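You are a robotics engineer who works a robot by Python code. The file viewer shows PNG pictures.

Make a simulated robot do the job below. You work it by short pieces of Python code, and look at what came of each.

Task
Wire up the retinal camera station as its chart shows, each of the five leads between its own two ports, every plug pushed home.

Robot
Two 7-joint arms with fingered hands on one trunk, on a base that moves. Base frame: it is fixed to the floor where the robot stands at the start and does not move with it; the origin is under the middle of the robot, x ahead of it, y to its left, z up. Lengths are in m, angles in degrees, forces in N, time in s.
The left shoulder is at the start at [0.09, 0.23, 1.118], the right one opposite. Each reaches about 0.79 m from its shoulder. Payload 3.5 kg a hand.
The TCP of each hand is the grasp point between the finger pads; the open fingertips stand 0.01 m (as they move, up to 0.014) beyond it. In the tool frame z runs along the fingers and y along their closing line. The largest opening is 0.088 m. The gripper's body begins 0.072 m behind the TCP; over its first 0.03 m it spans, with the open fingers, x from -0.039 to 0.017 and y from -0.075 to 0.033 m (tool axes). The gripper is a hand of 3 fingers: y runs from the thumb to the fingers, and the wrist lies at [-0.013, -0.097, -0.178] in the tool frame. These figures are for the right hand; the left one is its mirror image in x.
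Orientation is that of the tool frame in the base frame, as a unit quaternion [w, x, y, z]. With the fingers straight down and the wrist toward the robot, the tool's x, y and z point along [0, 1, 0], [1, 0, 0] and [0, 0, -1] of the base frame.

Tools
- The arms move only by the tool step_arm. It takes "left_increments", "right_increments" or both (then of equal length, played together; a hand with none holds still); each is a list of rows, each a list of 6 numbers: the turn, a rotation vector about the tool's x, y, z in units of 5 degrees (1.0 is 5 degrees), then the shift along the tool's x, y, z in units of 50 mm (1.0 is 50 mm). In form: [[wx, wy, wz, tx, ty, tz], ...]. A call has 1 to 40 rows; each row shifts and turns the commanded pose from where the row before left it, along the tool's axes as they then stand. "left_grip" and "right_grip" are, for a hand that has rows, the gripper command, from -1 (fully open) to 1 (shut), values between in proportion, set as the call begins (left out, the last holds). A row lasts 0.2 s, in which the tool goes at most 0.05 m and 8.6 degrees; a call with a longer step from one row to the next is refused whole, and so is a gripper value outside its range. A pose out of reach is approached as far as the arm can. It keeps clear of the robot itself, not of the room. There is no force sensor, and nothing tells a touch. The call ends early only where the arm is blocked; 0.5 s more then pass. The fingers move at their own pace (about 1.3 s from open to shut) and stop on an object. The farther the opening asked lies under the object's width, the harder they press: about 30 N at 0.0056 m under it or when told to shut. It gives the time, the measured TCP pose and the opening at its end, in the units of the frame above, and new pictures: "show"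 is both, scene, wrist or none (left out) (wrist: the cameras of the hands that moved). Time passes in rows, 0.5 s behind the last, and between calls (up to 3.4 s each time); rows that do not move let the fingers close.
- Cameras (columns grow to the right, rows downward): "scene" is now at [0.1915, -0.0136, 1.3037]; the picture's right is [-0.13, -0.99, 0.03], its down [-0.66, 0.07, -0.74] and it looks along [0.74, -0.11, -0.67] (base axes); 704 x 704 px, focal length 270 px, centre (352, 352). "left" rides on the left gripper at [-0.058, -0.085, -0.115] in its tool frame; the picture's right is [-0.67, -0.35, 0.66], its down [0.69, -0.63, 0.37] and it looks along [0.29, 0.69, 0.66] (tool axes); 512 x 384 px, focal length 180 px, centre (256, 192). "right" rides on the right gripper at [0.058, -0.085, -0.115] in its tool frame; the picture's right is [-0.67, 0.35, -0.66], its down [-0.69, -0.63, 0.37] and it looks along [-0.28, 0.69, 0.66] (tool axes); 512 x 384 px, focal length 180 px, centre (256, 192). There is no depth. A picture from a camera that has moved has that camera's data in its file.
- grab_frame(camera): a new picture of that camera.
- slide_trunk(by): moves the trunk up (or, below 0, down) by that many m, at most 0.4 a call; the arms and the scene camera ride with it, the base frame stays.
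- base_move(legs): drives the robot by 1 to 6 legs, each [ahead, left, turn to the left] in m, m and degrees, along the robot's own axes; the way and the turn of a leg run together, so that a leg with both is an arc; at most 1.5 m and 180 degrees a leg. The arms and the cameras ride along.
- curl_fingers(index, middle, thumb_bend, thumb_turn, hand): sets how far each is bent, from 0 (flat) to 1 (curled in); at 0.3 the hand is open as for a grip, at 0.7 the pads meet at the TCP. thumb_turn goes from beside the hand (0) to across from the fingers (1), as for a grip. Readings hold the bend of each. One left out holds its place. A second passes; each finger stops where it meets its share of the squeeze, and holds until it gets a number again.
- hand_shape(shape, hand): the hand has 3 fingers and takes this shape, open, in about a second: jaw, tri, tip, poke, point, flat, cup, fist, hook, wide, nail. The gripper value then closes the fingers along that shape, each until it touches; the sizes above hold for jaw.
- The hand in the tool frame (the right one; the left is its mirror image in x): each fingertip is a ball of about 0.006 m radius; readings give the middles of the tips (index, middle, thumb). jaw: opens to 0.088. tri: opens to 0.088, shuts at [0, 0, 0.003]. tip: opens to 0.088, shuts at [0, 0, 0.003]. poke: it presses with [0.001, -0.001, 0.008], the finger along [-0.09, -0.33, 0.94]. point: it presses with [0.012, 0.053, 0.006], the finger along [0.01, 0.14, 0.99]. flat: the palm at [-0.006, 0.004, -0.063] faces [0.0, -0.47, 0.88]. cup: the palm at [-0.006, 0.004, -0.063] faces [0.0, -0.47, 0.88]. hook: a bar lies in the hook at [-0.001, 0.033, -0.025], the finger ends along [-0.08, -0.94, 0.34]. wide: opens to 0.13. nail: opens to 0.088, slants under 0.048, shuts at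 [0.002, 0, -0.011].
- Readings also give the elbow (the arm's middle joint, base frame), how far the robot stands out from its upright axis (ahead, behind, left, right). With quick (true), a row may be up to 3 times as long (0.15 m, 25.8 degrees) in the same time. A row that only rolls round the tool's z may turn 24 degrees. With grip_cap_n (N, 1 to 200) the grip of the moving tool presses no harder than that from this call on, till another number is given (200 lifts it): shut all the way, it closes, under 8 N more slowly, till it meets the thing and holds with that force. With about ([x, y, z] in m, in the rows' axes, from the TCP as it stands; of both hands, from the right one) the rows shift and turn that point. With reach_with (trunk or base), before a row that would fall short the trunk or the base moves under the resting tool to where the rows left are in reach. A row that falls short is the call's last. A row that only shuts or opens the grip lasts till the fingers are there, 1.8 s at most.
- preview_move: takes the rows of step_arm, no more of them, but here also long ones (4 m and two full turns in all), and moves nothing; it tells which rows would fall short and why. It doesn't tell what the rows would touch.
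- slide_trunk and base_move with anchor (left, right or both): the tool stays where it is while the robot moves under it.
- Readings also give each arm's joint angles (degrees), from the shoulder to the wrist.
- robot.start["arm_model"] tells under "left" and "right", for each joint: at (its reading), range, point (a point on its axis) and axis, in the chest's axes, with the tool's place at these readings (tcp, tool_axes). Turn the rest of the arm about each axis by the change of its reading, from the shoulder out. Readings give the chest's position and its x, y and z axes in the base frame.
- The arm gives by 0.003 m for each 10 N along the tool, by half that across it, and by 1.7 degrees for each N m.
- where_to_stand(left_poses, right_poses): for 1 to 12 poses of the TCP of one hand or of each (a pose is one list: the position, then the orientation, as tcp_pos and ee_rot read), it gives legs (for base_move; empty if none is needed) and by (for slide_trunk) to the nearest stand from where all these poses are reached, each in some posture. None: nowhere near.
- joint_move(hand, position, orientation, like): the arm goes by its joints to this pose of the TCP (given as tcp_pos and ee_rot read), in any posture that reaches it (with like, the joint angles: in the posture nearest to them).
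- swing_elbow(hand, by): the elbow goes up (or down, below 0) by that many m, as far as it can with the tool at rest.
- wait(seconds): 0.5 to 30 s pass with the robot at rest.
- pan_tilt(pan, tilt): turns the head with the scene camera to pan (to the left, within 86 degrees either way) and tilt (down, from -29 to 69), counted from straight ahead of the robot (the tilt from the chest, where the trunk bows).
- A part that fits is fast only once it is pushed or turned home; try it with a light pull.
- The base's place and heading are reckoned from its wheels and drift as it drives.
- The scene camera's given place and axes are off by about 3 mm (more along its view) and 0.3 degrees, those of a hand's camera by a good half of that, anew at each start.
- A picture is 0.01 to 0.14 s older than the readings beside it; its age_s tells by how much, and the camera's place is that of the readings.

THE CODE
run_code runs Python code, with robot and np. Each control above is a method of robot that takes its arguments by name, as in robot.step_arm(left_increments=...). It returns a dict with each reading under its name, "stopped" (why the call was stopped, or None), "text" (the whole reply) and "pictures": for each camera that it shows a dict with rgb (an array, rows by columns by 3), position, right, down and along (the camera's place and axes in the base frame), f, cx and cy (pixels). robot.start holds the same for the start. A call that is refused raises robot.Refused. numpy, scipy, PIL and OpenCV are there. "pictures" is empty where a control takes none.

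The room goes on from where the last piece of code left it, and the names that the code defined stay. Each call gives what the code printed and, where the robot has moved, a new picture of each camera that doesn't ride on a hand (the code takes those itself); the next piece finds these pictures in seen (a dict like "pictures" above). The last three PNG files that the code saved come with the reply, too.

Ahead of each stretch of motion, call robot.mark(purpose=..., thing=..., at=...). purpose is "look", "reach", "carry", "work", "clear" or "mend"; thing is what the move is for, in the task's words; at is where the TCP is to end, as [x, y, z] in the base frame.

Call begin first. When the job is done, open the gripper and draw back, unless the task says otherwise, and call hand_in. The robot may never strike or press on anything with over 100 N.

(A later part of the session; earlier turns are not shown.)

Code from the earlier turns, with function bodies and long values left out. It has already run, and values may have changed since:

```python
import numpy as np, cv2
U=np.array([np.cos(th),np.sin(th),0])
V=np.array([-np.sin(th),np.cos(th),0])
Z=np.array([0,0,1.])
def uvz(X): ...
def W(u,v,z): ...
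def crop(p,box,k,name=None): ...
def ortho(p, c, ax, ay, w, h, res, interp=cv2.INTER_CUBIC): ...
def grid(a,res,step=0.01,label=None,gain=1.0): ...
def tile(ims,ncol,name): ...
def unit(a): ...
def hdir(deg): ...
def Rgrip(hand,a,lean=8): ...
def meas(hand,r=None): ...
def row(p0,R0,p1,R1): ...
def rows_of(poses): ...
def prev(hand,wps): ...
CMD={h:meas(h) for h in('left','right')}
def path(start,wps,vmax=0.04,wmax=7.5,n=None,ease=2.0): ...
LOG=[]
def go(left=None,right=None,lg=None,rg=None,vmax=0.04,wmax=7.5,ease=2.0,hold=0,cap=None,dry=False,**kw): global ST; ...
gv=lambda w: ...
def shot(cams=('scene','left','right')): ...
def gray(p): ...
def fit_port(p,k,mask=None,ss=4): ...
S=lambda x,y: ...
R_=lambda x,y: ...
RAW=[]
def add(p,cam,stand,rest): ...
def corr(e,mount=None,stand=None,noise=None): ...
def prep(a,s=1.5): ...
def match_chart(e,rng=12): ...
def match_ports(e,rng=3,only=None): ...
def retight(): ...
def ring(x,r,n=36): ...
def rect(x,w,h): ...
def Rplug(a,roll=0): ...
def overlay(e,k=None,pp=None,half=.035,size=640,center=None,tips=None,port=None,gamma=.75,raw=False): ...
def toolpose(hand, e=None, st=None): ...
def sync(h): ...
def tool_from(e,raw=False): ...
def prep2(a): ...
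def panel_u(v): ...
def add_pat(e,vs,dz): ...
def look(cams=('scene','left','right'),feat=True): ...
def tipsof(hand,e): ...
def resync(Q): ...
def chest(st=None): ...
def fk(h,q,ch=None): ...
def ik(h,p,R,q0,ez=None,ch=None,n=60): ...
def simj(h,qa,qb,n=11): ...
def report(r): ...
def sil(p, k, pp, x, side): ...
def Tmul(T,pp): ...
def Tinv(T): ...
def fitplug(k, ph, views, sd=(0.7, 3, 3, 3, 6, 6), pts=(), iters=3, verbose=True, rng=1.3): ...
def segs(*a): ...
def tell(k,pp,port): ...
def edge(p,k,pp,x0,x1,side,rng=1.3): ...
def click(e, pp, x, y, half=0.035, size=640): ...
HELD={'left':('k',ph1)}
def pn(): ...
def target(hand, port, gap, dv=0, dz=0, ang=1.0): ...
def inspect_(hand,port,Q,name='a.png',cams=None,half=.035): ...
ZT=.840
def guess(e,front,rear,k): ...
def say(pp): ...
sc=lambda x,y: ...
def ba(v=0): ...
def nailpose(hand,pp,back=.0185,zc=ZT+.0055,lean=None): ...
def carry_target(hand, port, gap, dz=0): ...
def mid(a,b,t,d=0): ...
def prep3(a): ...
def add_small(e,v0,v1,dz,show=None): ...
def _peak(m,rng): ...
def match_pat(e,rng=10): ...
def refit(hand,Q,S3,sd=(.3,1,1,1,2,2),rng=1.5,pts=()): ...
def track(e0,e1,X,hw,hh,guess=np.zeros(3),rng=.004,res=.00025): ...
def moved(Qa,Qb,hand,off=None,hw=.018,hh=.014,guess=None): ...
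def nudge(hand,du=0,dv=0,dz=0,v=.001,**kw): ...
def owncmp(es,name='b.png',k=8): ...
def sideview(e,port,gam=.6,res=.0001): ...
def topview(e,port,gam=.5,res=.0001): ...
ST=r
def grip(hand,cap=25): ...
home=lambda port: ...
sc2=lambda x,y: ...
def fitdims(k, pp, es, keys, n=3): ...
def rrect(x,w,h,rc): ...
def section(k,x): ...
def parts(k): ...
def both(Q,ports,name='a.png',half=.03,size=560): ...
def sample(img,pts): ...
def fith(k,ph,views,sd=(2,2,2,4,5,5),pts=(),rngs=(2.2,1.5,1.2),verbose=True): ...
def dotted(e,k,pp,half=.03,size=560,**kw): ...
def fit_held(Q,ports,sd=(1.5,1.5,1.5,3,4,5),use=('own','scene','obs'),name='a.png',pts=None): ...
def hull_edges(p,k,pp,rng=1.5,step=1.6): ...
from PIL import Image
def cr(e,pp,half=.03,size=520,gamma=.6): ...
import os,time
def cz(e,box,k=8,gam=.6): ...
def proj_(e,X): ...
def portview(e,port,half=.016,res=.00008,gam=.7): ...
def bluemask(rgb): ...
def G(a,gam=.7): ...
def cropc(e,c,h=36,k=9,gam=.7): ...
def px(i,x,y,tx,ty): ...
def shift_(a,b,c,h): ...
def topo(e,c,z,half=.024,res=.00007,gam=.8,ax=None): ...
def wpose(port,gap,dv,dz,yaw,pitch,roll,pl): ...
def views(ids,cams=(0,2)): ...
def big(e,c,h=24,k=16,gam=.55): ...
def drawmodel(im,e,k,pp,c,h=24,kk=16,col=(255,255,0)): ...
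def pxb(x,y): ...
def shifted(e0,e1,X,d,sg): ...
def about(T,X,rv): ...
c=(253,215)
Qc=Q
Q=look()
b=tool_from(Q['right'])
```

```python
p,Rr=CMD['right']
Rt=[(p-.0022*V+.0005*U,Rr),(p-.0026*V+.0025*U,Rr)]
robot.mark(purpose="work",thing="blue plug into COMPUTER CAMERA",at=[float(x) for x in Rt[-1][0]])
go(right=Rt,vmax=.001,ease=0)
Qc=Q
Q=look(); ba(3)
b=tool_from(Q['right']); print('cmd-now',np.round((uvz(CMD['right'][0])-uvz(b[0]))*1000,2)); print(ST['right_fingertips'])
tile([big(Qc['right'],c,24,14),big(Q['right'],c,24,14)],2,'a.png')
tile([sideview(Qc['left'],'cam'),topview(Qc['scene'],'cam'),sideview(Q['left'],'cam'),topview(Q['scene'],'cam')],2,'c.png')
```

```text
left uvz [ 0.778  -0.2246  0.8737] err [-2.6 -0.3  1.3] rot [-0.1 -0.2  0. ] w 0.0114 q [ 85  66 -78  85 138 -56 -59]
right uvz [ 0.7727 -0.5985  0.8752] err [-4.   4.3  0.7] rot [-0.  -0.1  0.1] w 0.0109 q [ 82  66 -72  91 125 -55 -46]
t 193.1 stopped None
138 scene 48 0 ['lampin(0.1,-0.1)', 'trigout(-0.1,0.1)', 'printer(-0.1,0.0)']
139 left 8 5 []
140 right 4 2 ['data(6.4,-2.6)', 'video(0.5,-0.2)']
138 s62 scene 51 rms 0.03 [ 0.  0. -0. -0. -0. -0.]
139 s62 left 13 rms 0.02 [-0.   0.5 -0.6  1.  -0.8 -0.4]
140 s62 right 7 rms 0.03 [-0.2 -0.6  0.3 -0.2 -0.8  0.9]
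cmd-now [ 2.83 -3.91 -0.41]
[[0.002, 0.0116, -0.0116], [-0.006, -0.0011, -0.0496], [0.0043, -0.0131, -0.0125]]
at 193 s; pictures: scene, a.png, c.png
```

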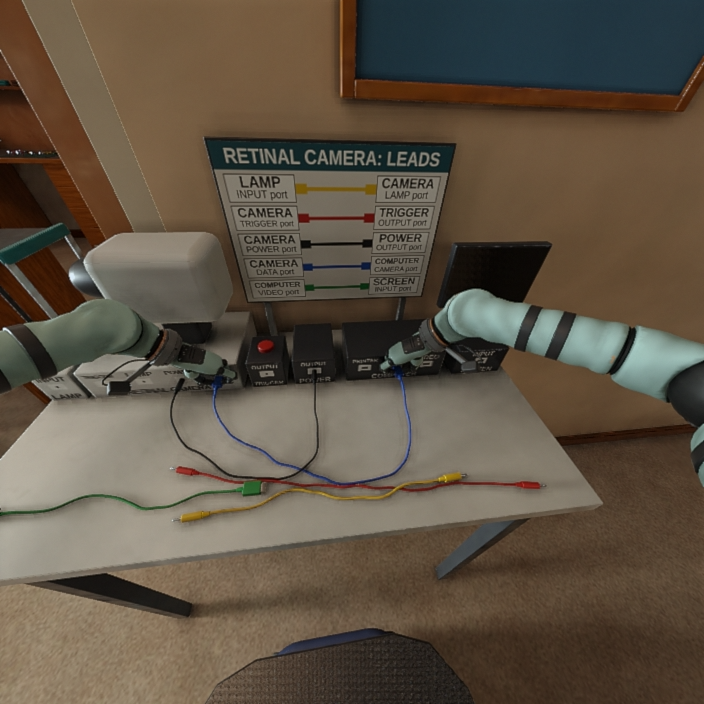

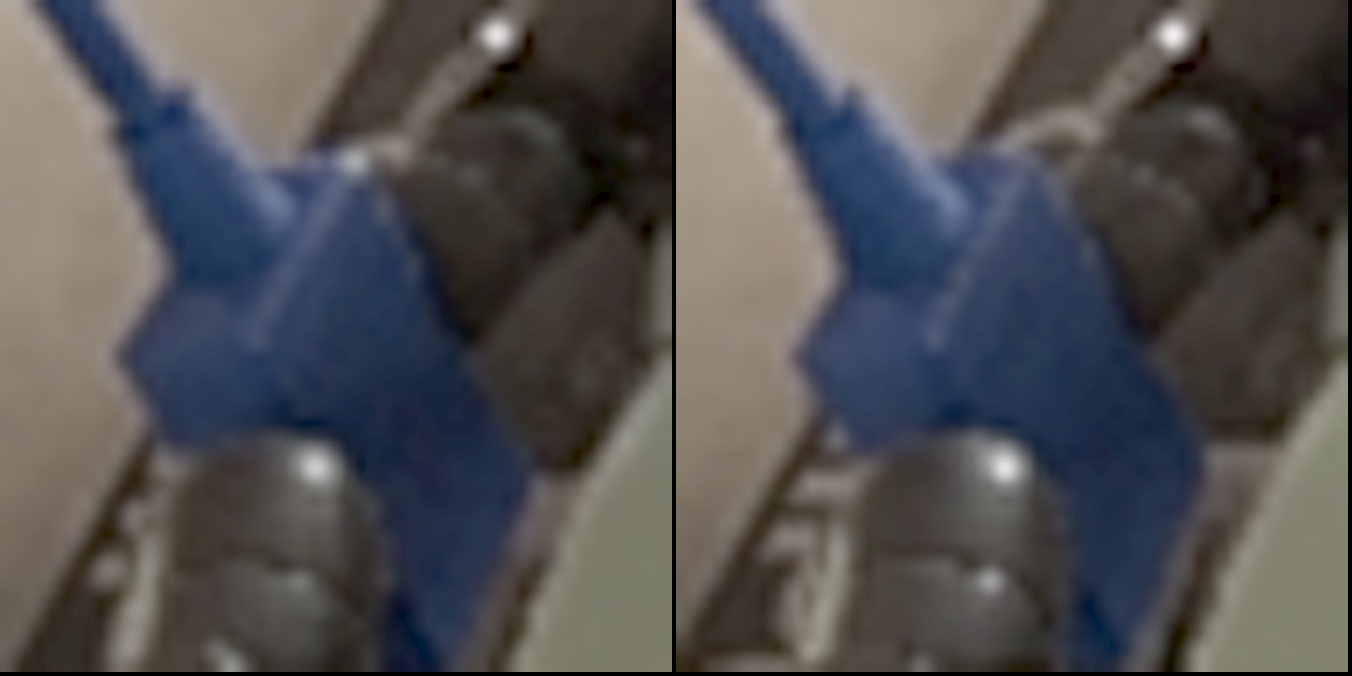

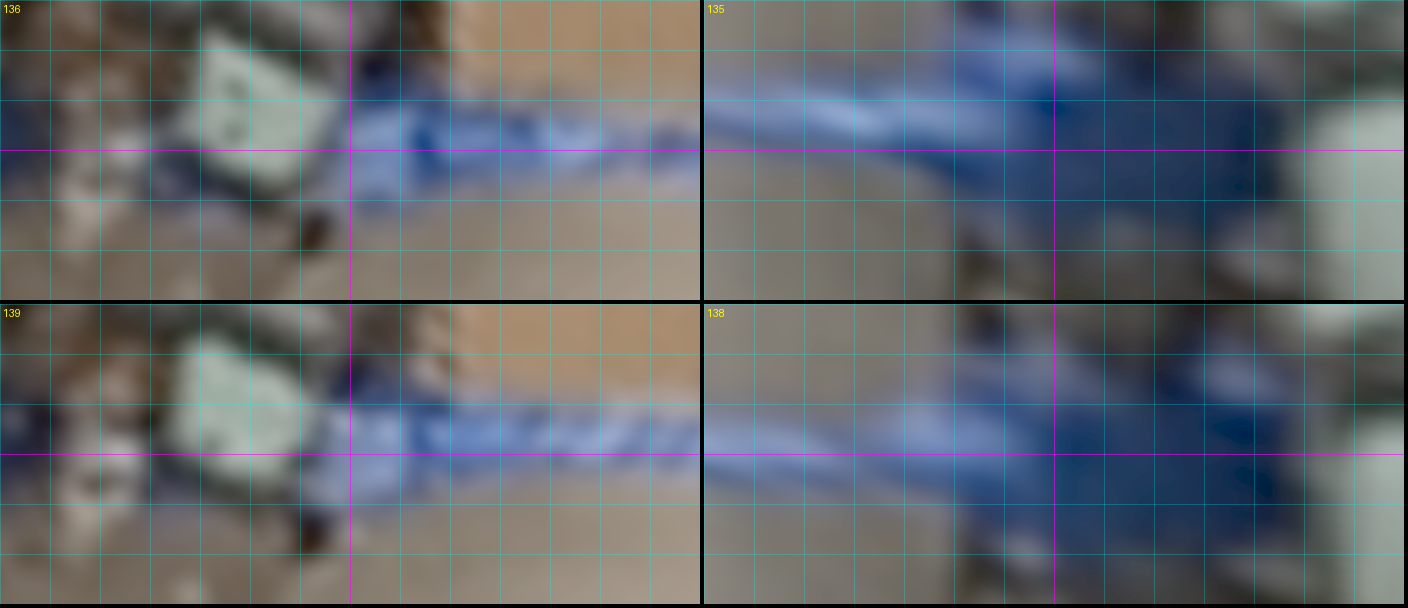

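```python
robot.mark(purpose="work",thing="blue plug into COMPUTER CAMERA",at=[float(x) for x in CMD['right'][0]+.0035*U])
nudge('right',.0035,v=.0012)
Qc=Q
Q=look(); ba(3)
b=tool_from(Q['right']); print('cmd-now',np.round((uvz(CMD['right'][0])-uvz(b[0]))*1000,2)); print(ST['right_fingertips'])
tile([big(Qc['right'],c,24,14),big(Q['right'],c,24,14)],2,'a.png')
tile([sideview(Qc['left'],'cam'),topview(Qc['scene'],'cam'),sideview(Q['left'],'cam'),topview(Q['scene'],'cam')],2,'c.png')
tile([overlay(Q[c_],'b',home('cam'),half=.03,size=560,port='cam') for c_ in ('right','left','scene')],3,'b.png')
```

```text
left uvz [ 0.7779 -0.2246  0.8737] err [-2.7 -0.2  1.3] rot [-0.1 -0.2  0. ] w 0.0111 q [ 85  66 -78  84 138 -56 -59]
right uvz [ 0.7766 -0.5985  0.8748] err [-3.6  4.4  0.3] rot [-0.  -0.1  0.1] w 0.0112 q [ 82  66 -72  90 125 -56 -47]
t 194.2 stopped None
141 scene 48 0 ['lampin(-0.2,0.1)', 'trigout(-0.1,0.1)', 'printer(0.0,0.1)']
142 left 8 5 []
143 right 4 3 ['data(9.4,-4.2)', 'trigout(0.9,-1.2)', 'video(0.7,-0.9)']
141 s63 scene 51 rms 0.03 [-0.1 -0.1  0.1  0.  -0.   0. ]
142 s63 left 13 rms 0.02 [-0.   0.5 -0.5  1.1 -0.8 -0.2]
143 s63 right 9 rms 0.02 [ 0.1 -0.7  0.7  0.8 -0.1  0. ]
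cmd-now [ 3.69 -3.71 -0.61]
[[0.002, 0.0116, -0.0116], [-0.006, -0.0011, -0.0496], [0.0043, -0.0131, -0.0125]]
at 194 s; pictures: scene, a.png, c.png, b.png
```

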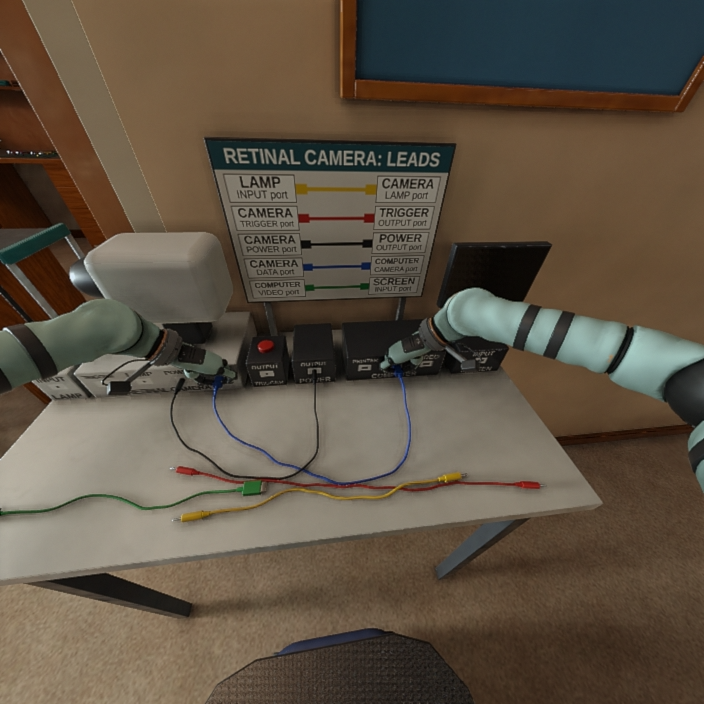

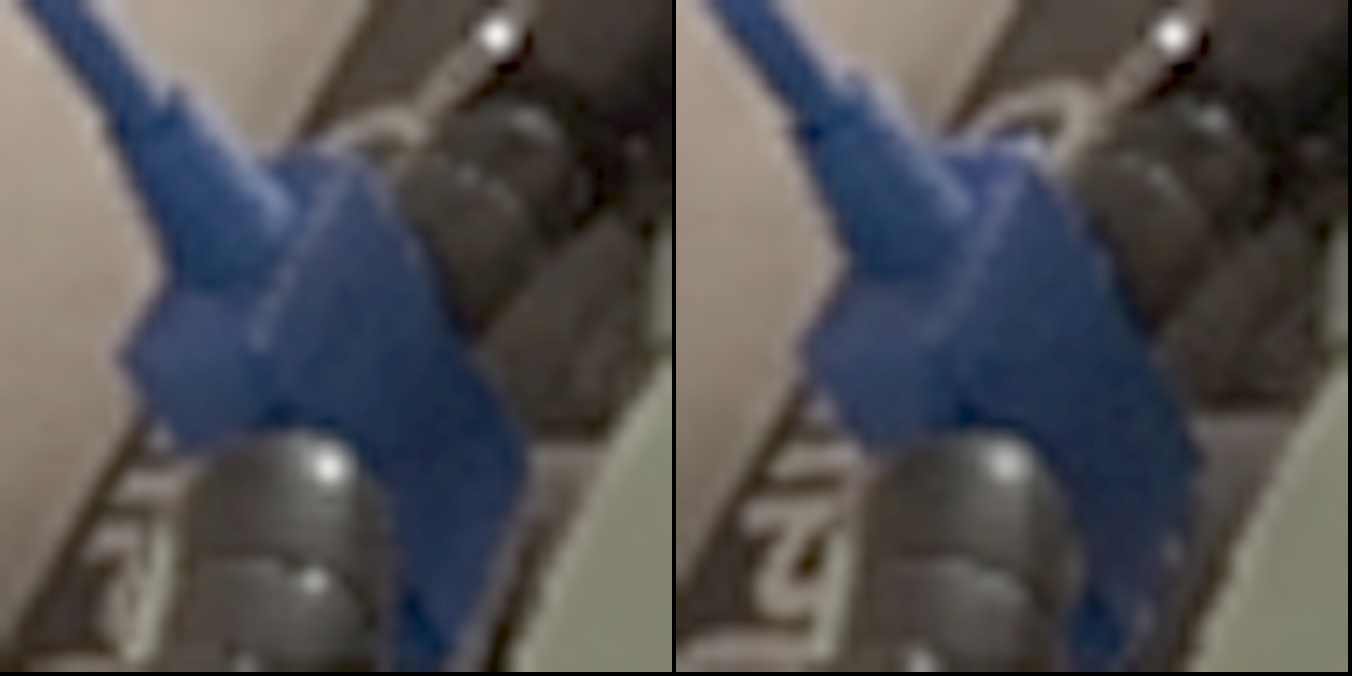

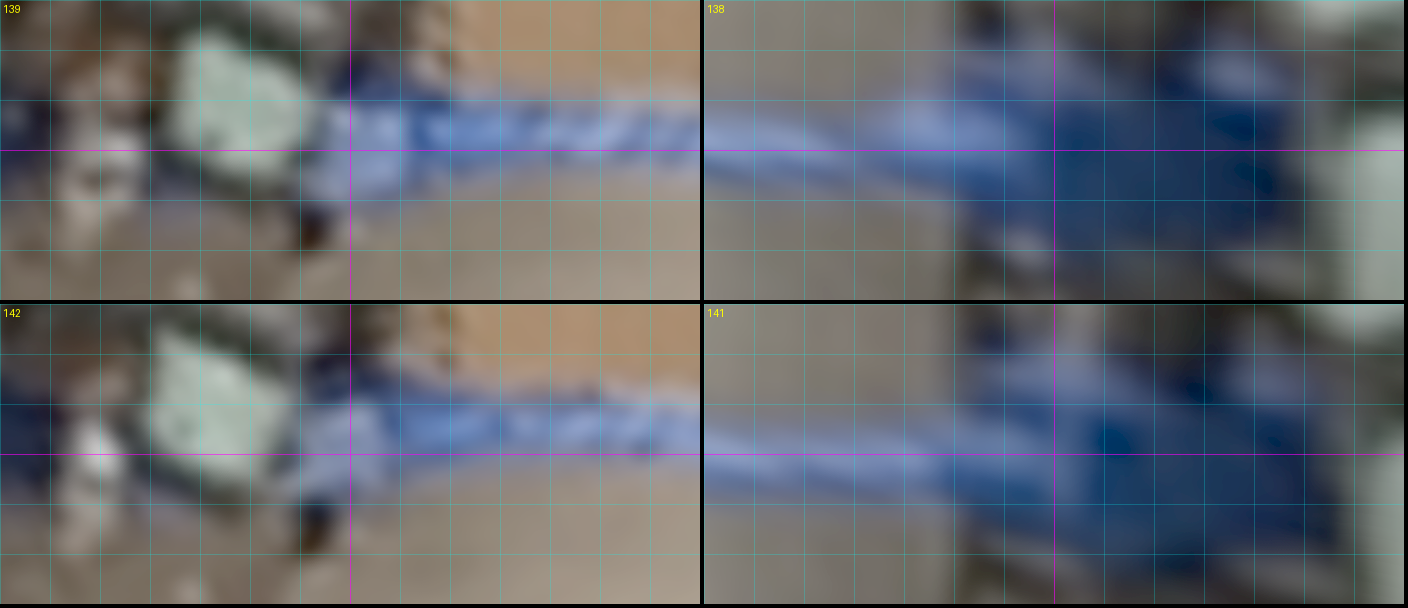

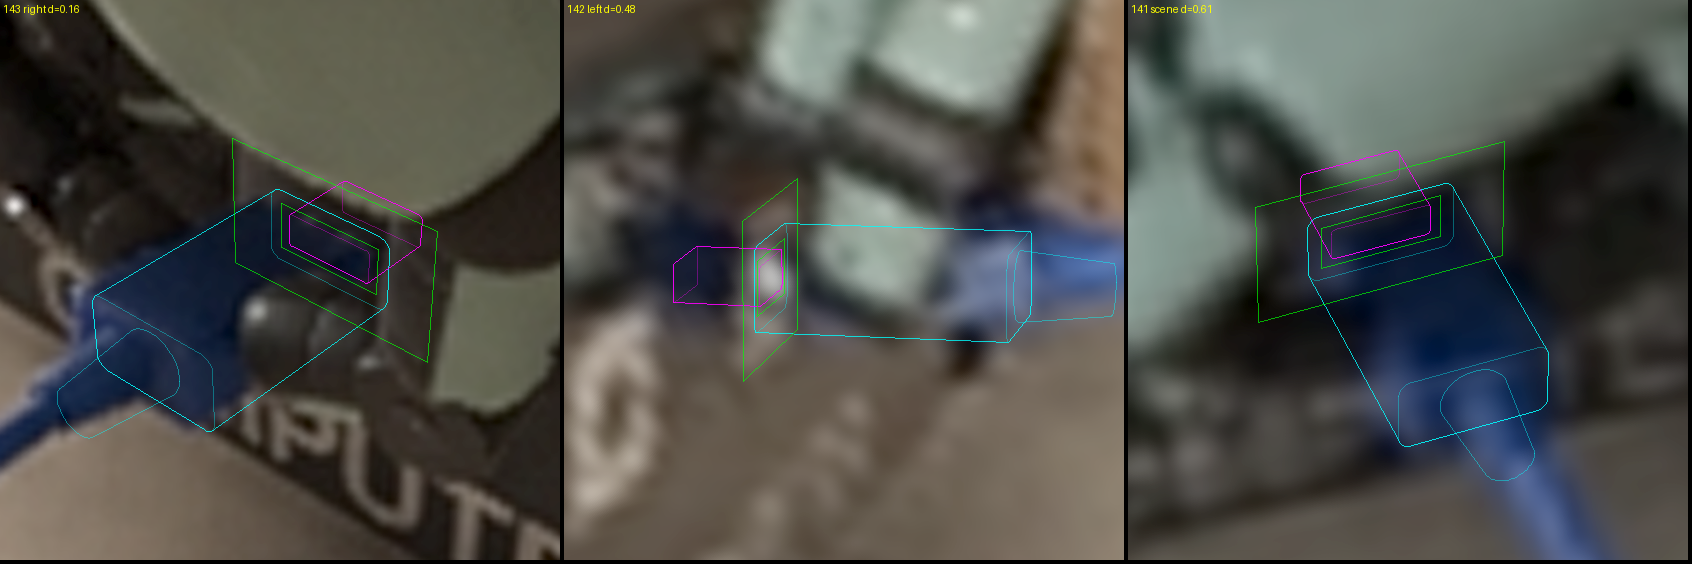

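```python
p,Rr=CMD['right']
Rt=[(p-.0013*Z+.001*U,Rr),(p-.0013*Z+.0035*U,Rr)]
robot.mark(purpose="work",thing="blue plug into COMPUTER CAMERA",at=[float(x) for x in Rt[-1][0]])
go(right=Rt,vmax=.001,ease=0)
Qc=Q
Q=look(); ba(3)
b=tool_from(Q['right']); print('cmd-now',np.round((uvz(CMD['right'][0])-uvz(b[0]))*1000,2)); print(ST['right_fingertips'])
tile([sideview(Qc['left'],'cam'),topview(Qc['scene'],'cam'),sideview(Q['left'],'cam'),topview(Q['scene'],'cam')],2,'c.png')
tile([overlay(Q[c_],'b',home('cam'),half=.03,size=560,port='cam') for c_ in ('right','left','scene')]+[overlay(Q[c_],'b',home('data'),half=.03,size=560,port='data') for c_ in ('left','right','scene')],3,'b.png')
```

```text
left uvz [ 0.7778 -0.2246  0.8737] err [-2.9 -0.3  1.3] rot [-0.1 -0.3  0.1] w 0.0111 q [ 85  66 -78  84 138 -56 -59]
right uvz [ 0.7788 -0.5996  0.8746] err [-4.9  3.3  1.4] rot [-0.  -0.1 -0. ] w 0.0112 q [ 82  65 -72  89 125 -56 -47]
t 195.3 stopped None
144 scene 48 0 ['lampin(0.0,0.1)', 'trigout(-0.0,0.1)', 'printer(0.1,0.0)']
145 left 8 5 []
146 right 4 5 ['data(6.5,-3.5)', 'trigout(-1.9,-0.1)', 'video(-0.0,0.1)']
144 s64 scene 51 rms 0.03 [ 0.  -0.1 -0.  -0.   0.   0.1]
145 s64 left 13 rms 0.02 [-0.3  0.3  0.4  0.5  0.1  0.1]
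146 s64 right 11 rms 0.04 [-0.7 -0.2  0.3  0.7 -1.2 -0.2]
cmd-now [ 4.51 -3.5  -0.68]
[[0.002, 0.0116, -0.0116], [-0.006, -0.0011, -0.0496], [0.0032, -0.0132, -0.0117]]
at 195 s; pictures: scene, c.png, b.png
```

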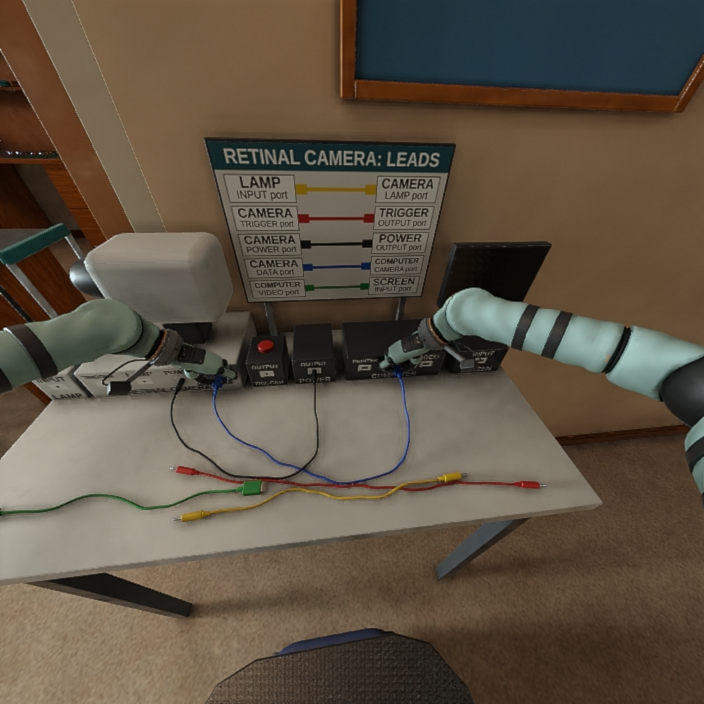

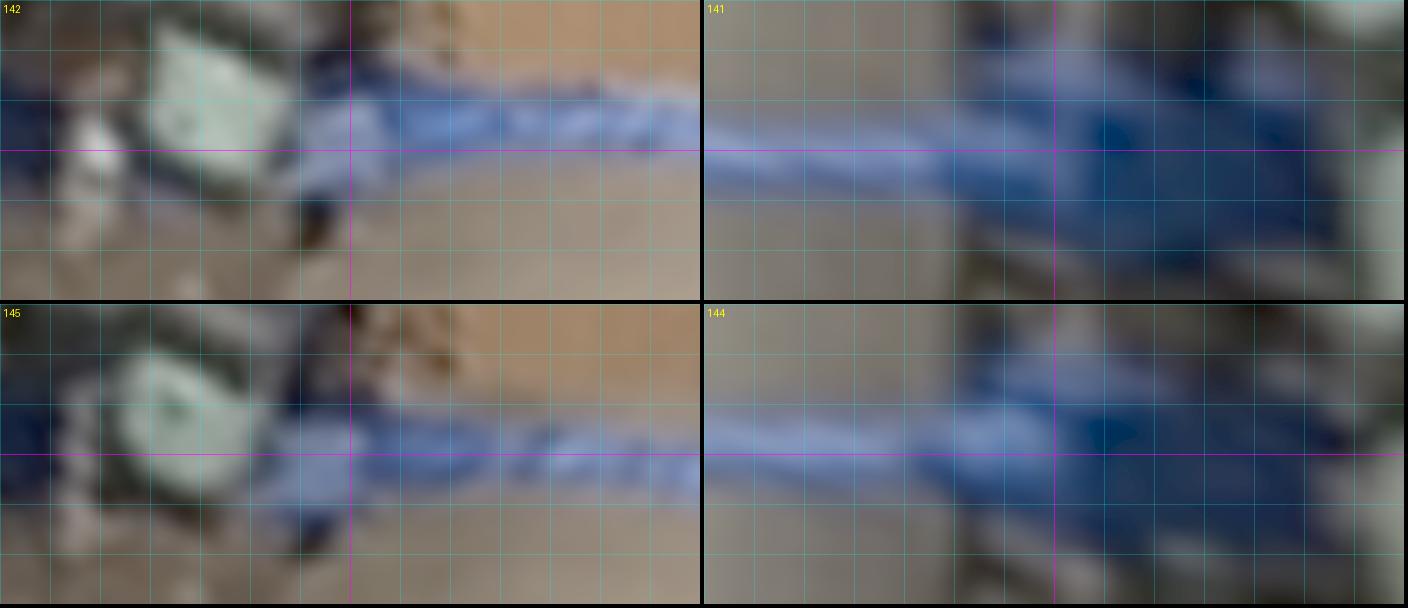

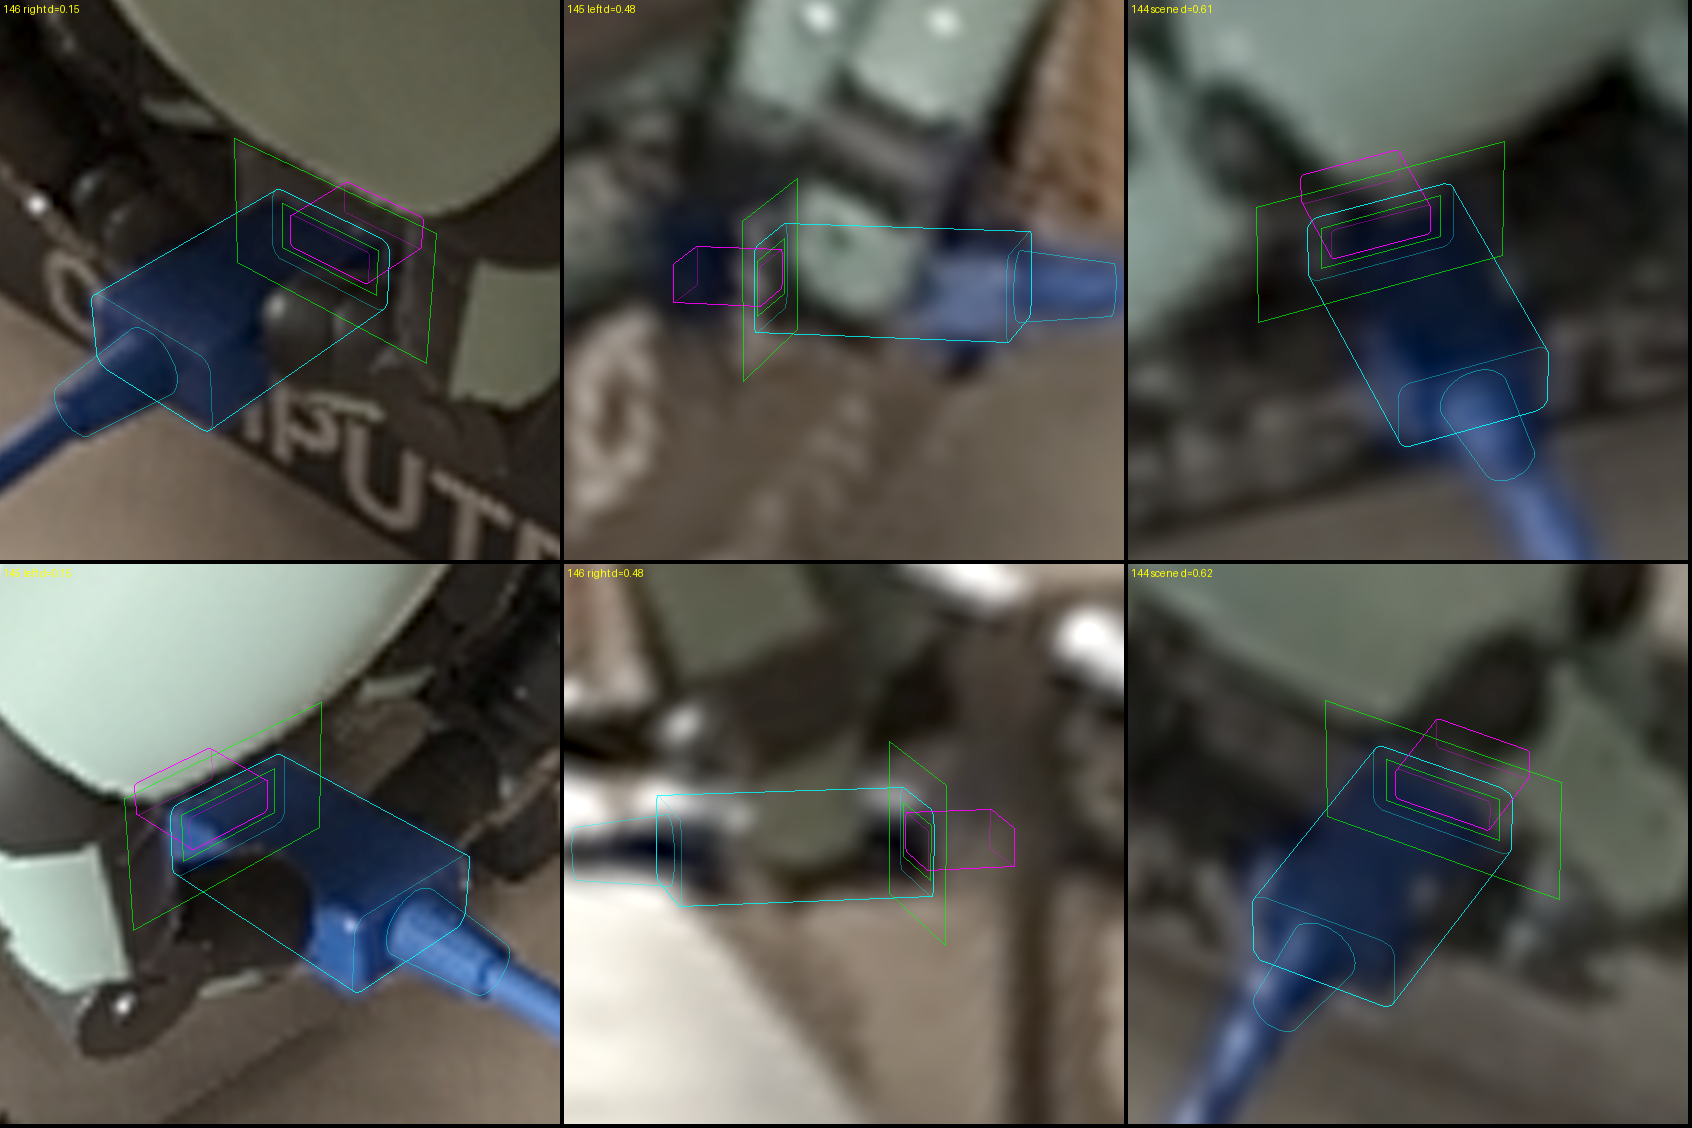

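```python
pl_,Rl=CMD['left']; pr_,Rr=CMD['right']
robot.mark(purpose="work",thing="light pull on both blue plugs",at=[float(x) for x in pr_-.008*U+.003*V])
go(left=[(pl_-.004*U,Rl)],right=[(pr_-.005*U+.0028*V+.0005*Z,Rr)],vmax=.002,ease=0)
pl_,Rl=CMD['left']; pr_,Rr=CMD['right']
go(left=[(pl_-.004*U,Rl)],right=[(pr_-.004*U,Rr)],vmax=.0012,ease=0,lg=1.0,rg=1.0,cap=3)
Qc=Q
Q=look(); ba(3)
for h in ('left','right'):
    b=tool_from(Q[h]); print(h,'cmd-now',np.round((uvz(CMD[h][0])-uvz(b[0]))*1000,2))
tile([sideview(Qc['left'],'cam'),sideview(Qc['right'],'data'),sideview(Q['left'],'cam'),sideview(Q['right'],'data')],2,'c.png')
tile([overlay(Q[c_],'b',home('cam'),half=.03,size=560,port='cam') for c_ in ('right','left','scene')]+[overlay(Q[c_],'b',home('data'),half=.03,size=560,port='data') for c_ in ('left','right','scene')],3,'b.png')
```

```text
left uvz [ 0.7757 -0.225   0.873 ] err [-1.  -0.6  0.6] rot [ 0.  -0.2  0.3] w 0.011 q [ 85  67 -78  85 138 -56 -58]
right uvz [ 0.778  -0.5971  0.8736] err [-0.7  2.9 -0.1] rot [-0.2 -0.2 -0.3] w 0.0112 q [ 82  65 -72  90 124 -55 -46]
t 196.3 stopped None
left uvz [ 0.7745 -0.2239  0.8732] err [1.8 0.4 0.8] rot [-0.1 -0.1  0.3] w 0.0127 q [ 84  68 -78  87 138 -56 -58]
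right uvz [ 0.7756 -0.5977  0.8739] err [0.9 2.3 0.2] rot [-0.1 -0.  -0.4] w 0.0121 q [ 82  66 -72  92 124 -55 -45]
t 197.5 stopped None
147 scene 48 0 ['lampin(0.2,-0.1)', 'trigout(0.1,-0.2)', 'printer(0.1,-0.1)']
148 left 8 6 []
149 right 4 5 ['video(-0.1,-1.5)']
147 s66 scene 51 rms 0.02 [-0.1  0.   0.  -0.1 -0.  -0.1]
148 s66 left 14 rms 0.03 [ 0.5 -1.2  0.1  0.3  1.6  0.8]
149 s66 right 10 rms 0.03 [ 0.6  0.3  1.   0.5  0.3 -0.6]
left cmd-now [-1.37 -0.1   0.18]
right cmd-now [-1.6  -1.21  0.5 ]
at 197 s; pictures: scene, c.png, b.png
```

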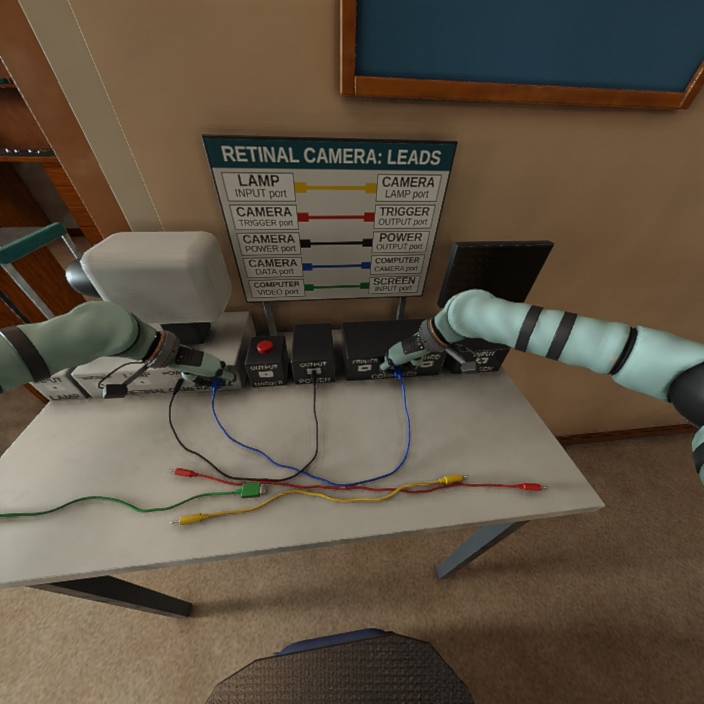

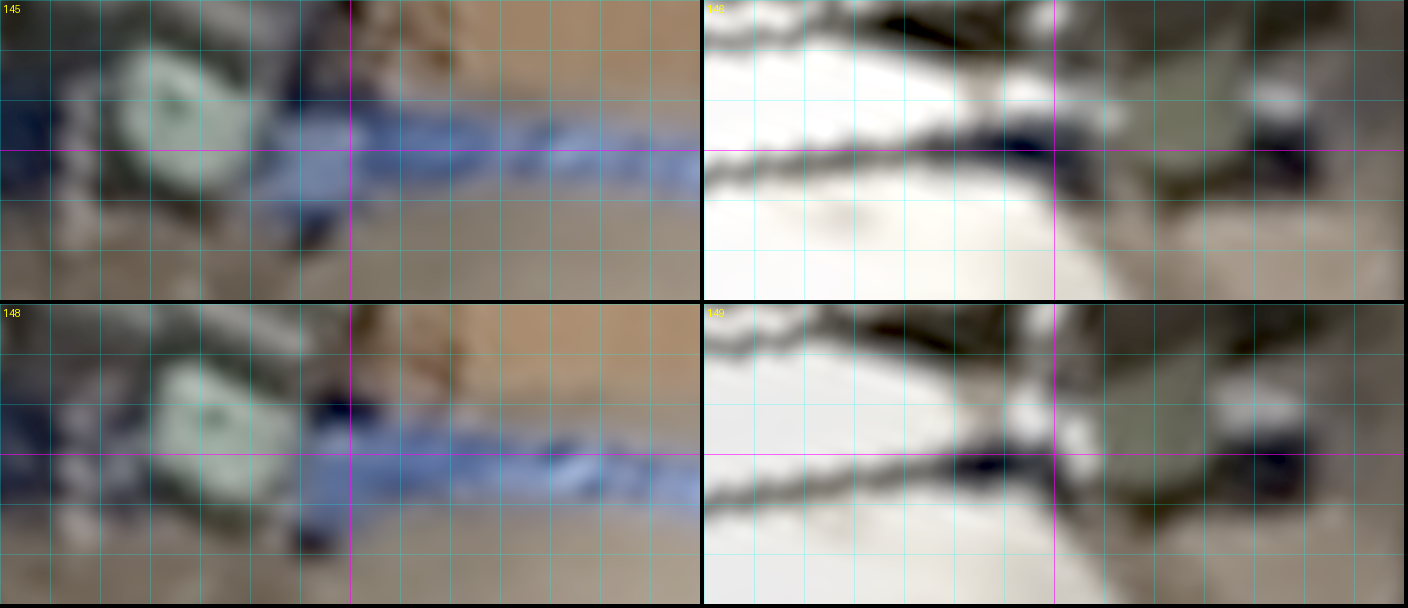

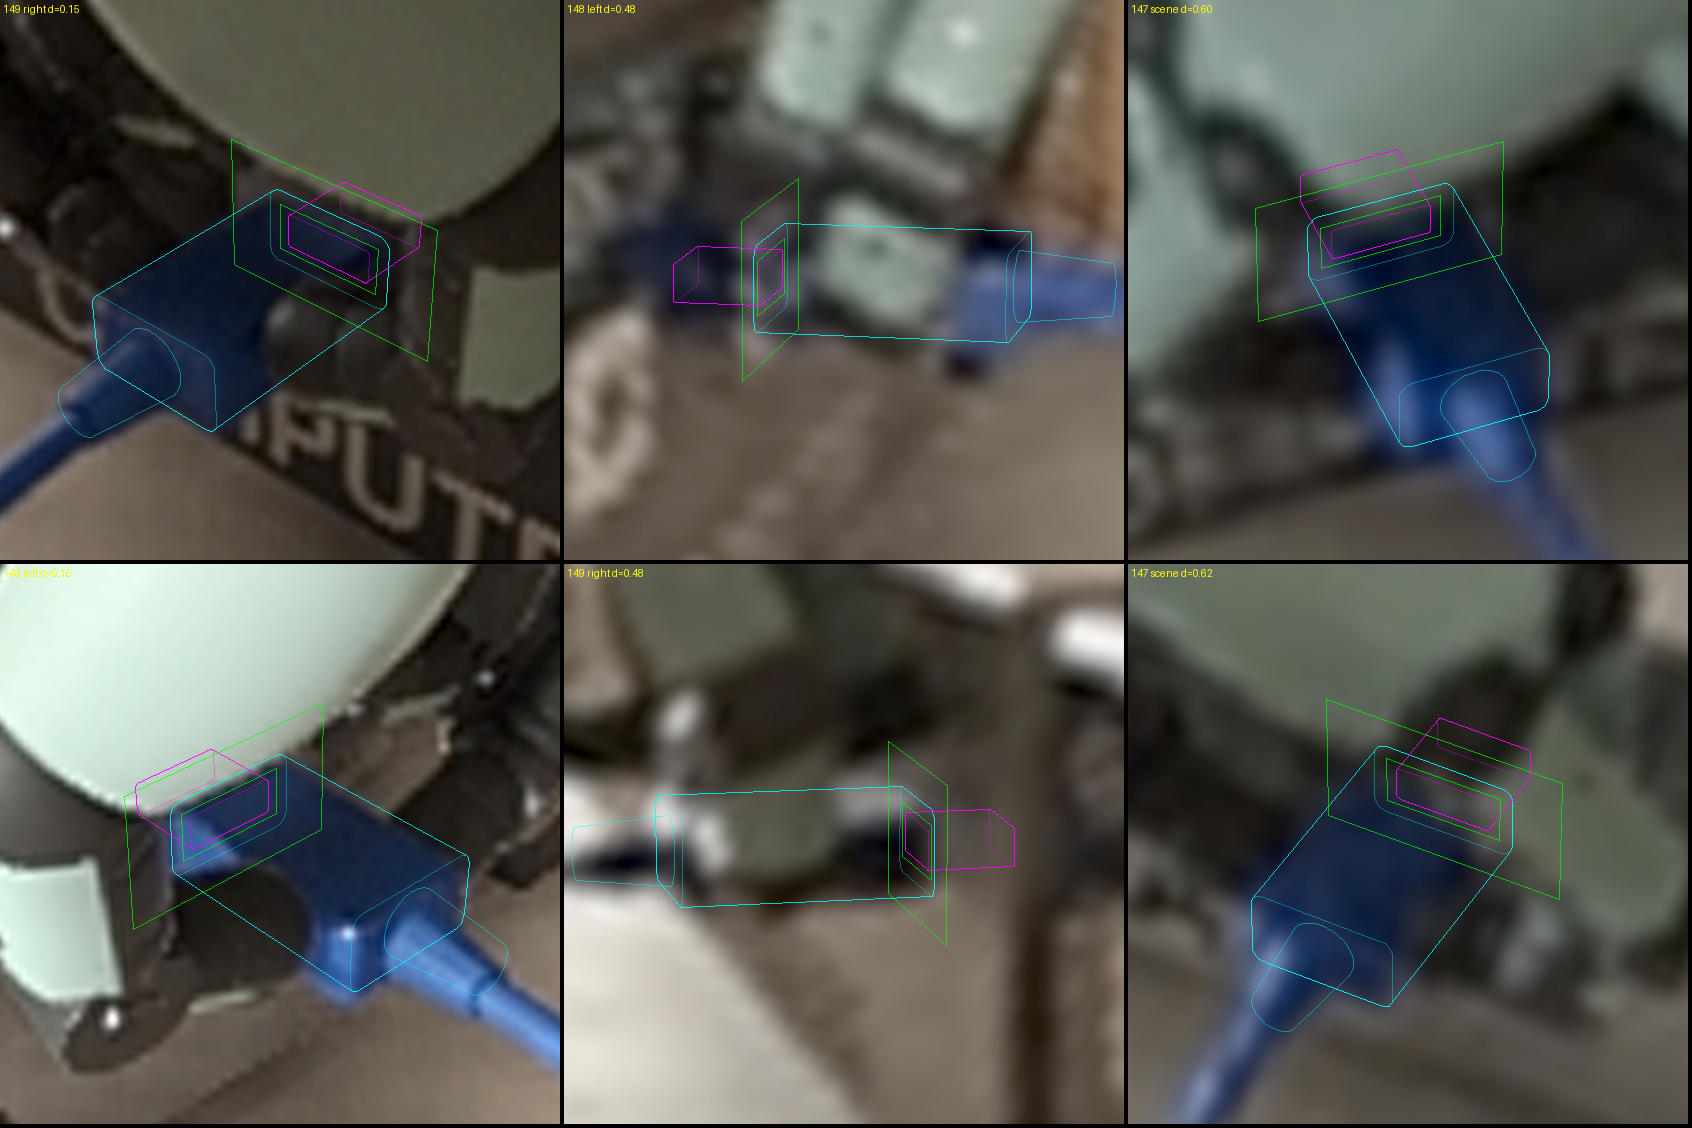

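```python
resync(Q)
pl_,Rl=CMD['left']; pr_,Rr=CMD['right']
robot.mark(purpose="clear",thing="blue plugs",at=[float(x) for x in pr_+.045*Z-.025*U])
go(left=[CMD['left']],right=[CMD['right']],lg=gv(.030),rg=gv(.030),cap=20,hold=1,ease=0)
go(left=[(pl_+.02*Z-.004*U,Rl),(pl_+.045*Z-.025*U,Rl)],right=[(pr_+.02*Z-.004*U,Rr),(pr_+.045*Z-.025*U,Rr)],vmax=.016)
HELD.clear()
Q=look(); ba(3)
tile([overlay(Q[c_],'b',home('cam'),half=.03,size=560,port='cam') for c_ in ('right','left','scene')]+[overlay(Q[c_],'b',home('data'),half=.03,size=560,port='data') for c_ in ('left','right','scene')],3,'b.png')
a=ortho(corr(Q['scene']),W(.64,-.37,ZT+.002),-V,-U,1.0,.34,.00056)
Image.fromarray(a).save('c.png')
```

```text
left cmd moved by [ 1.4  0.1 -0.2] [0.01 0.02 0.08]
right cmd moved by [ 1.6  1.2 -0.5] [-0.17  0.11 -0.24]
left uvz [ 0.7733 -0.2231  0.873 ] err [-0.8  1.1  0.8] rot [-0.1  0.   0.1] w 0.0285 q [ 84  68 -78  87 138 -56 -58]
right uvz [ 0.7739 -0.5986  0.8722] err [-2.4  0.2 -1. ] rot [-0.  -0.1 -0.1] w 0.03 q [ 82  66 -72  92 124 -55 -45]
t 199.4 stopped None
left uvz [ 0.7486 -0.224   0.9184] err [-0.4  0.2  1.2] rot [-0.1  0.   0.1] w 0.0285 q [ 88  74 -76  95 138 -58 -51]
right uvz [ 0.7489 -0.5977  0.9195] err [-2.4  1.1  1.3] rot [-0. -0. -0.] w 0.03 q [ 87  72 -73 100 126 -56 -39]
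t 201.0 stopped None
150 scene 48 0 ['lampin(-0.2,0.1)', 'lamp(-0.2,0.2)', 'trigout(-0.0,0.1)', 'printer(0.1,-0.1)']
151 left 7 9 ['printer(3.1,1.0)']
152 right 3 9 ['data(7.6,-3.7)', 'trigout(-2.7,1.3)', 'video(-0.8,1.0)']
150 s68 scene 52 rms 0.03 [-0.1 -0.   0.1  0.   0.   0. ]
151 s68 left 17 rms 0.03 [-0.8 -0.9 -0.6 -0.9 -0.4  0.4]
152 s68 right 14 rms 0.05 [-0.7  0.9  0.2 -1.8  1.4 -0.3]
at 201 s; pictures: scene, b.png, c.png
```

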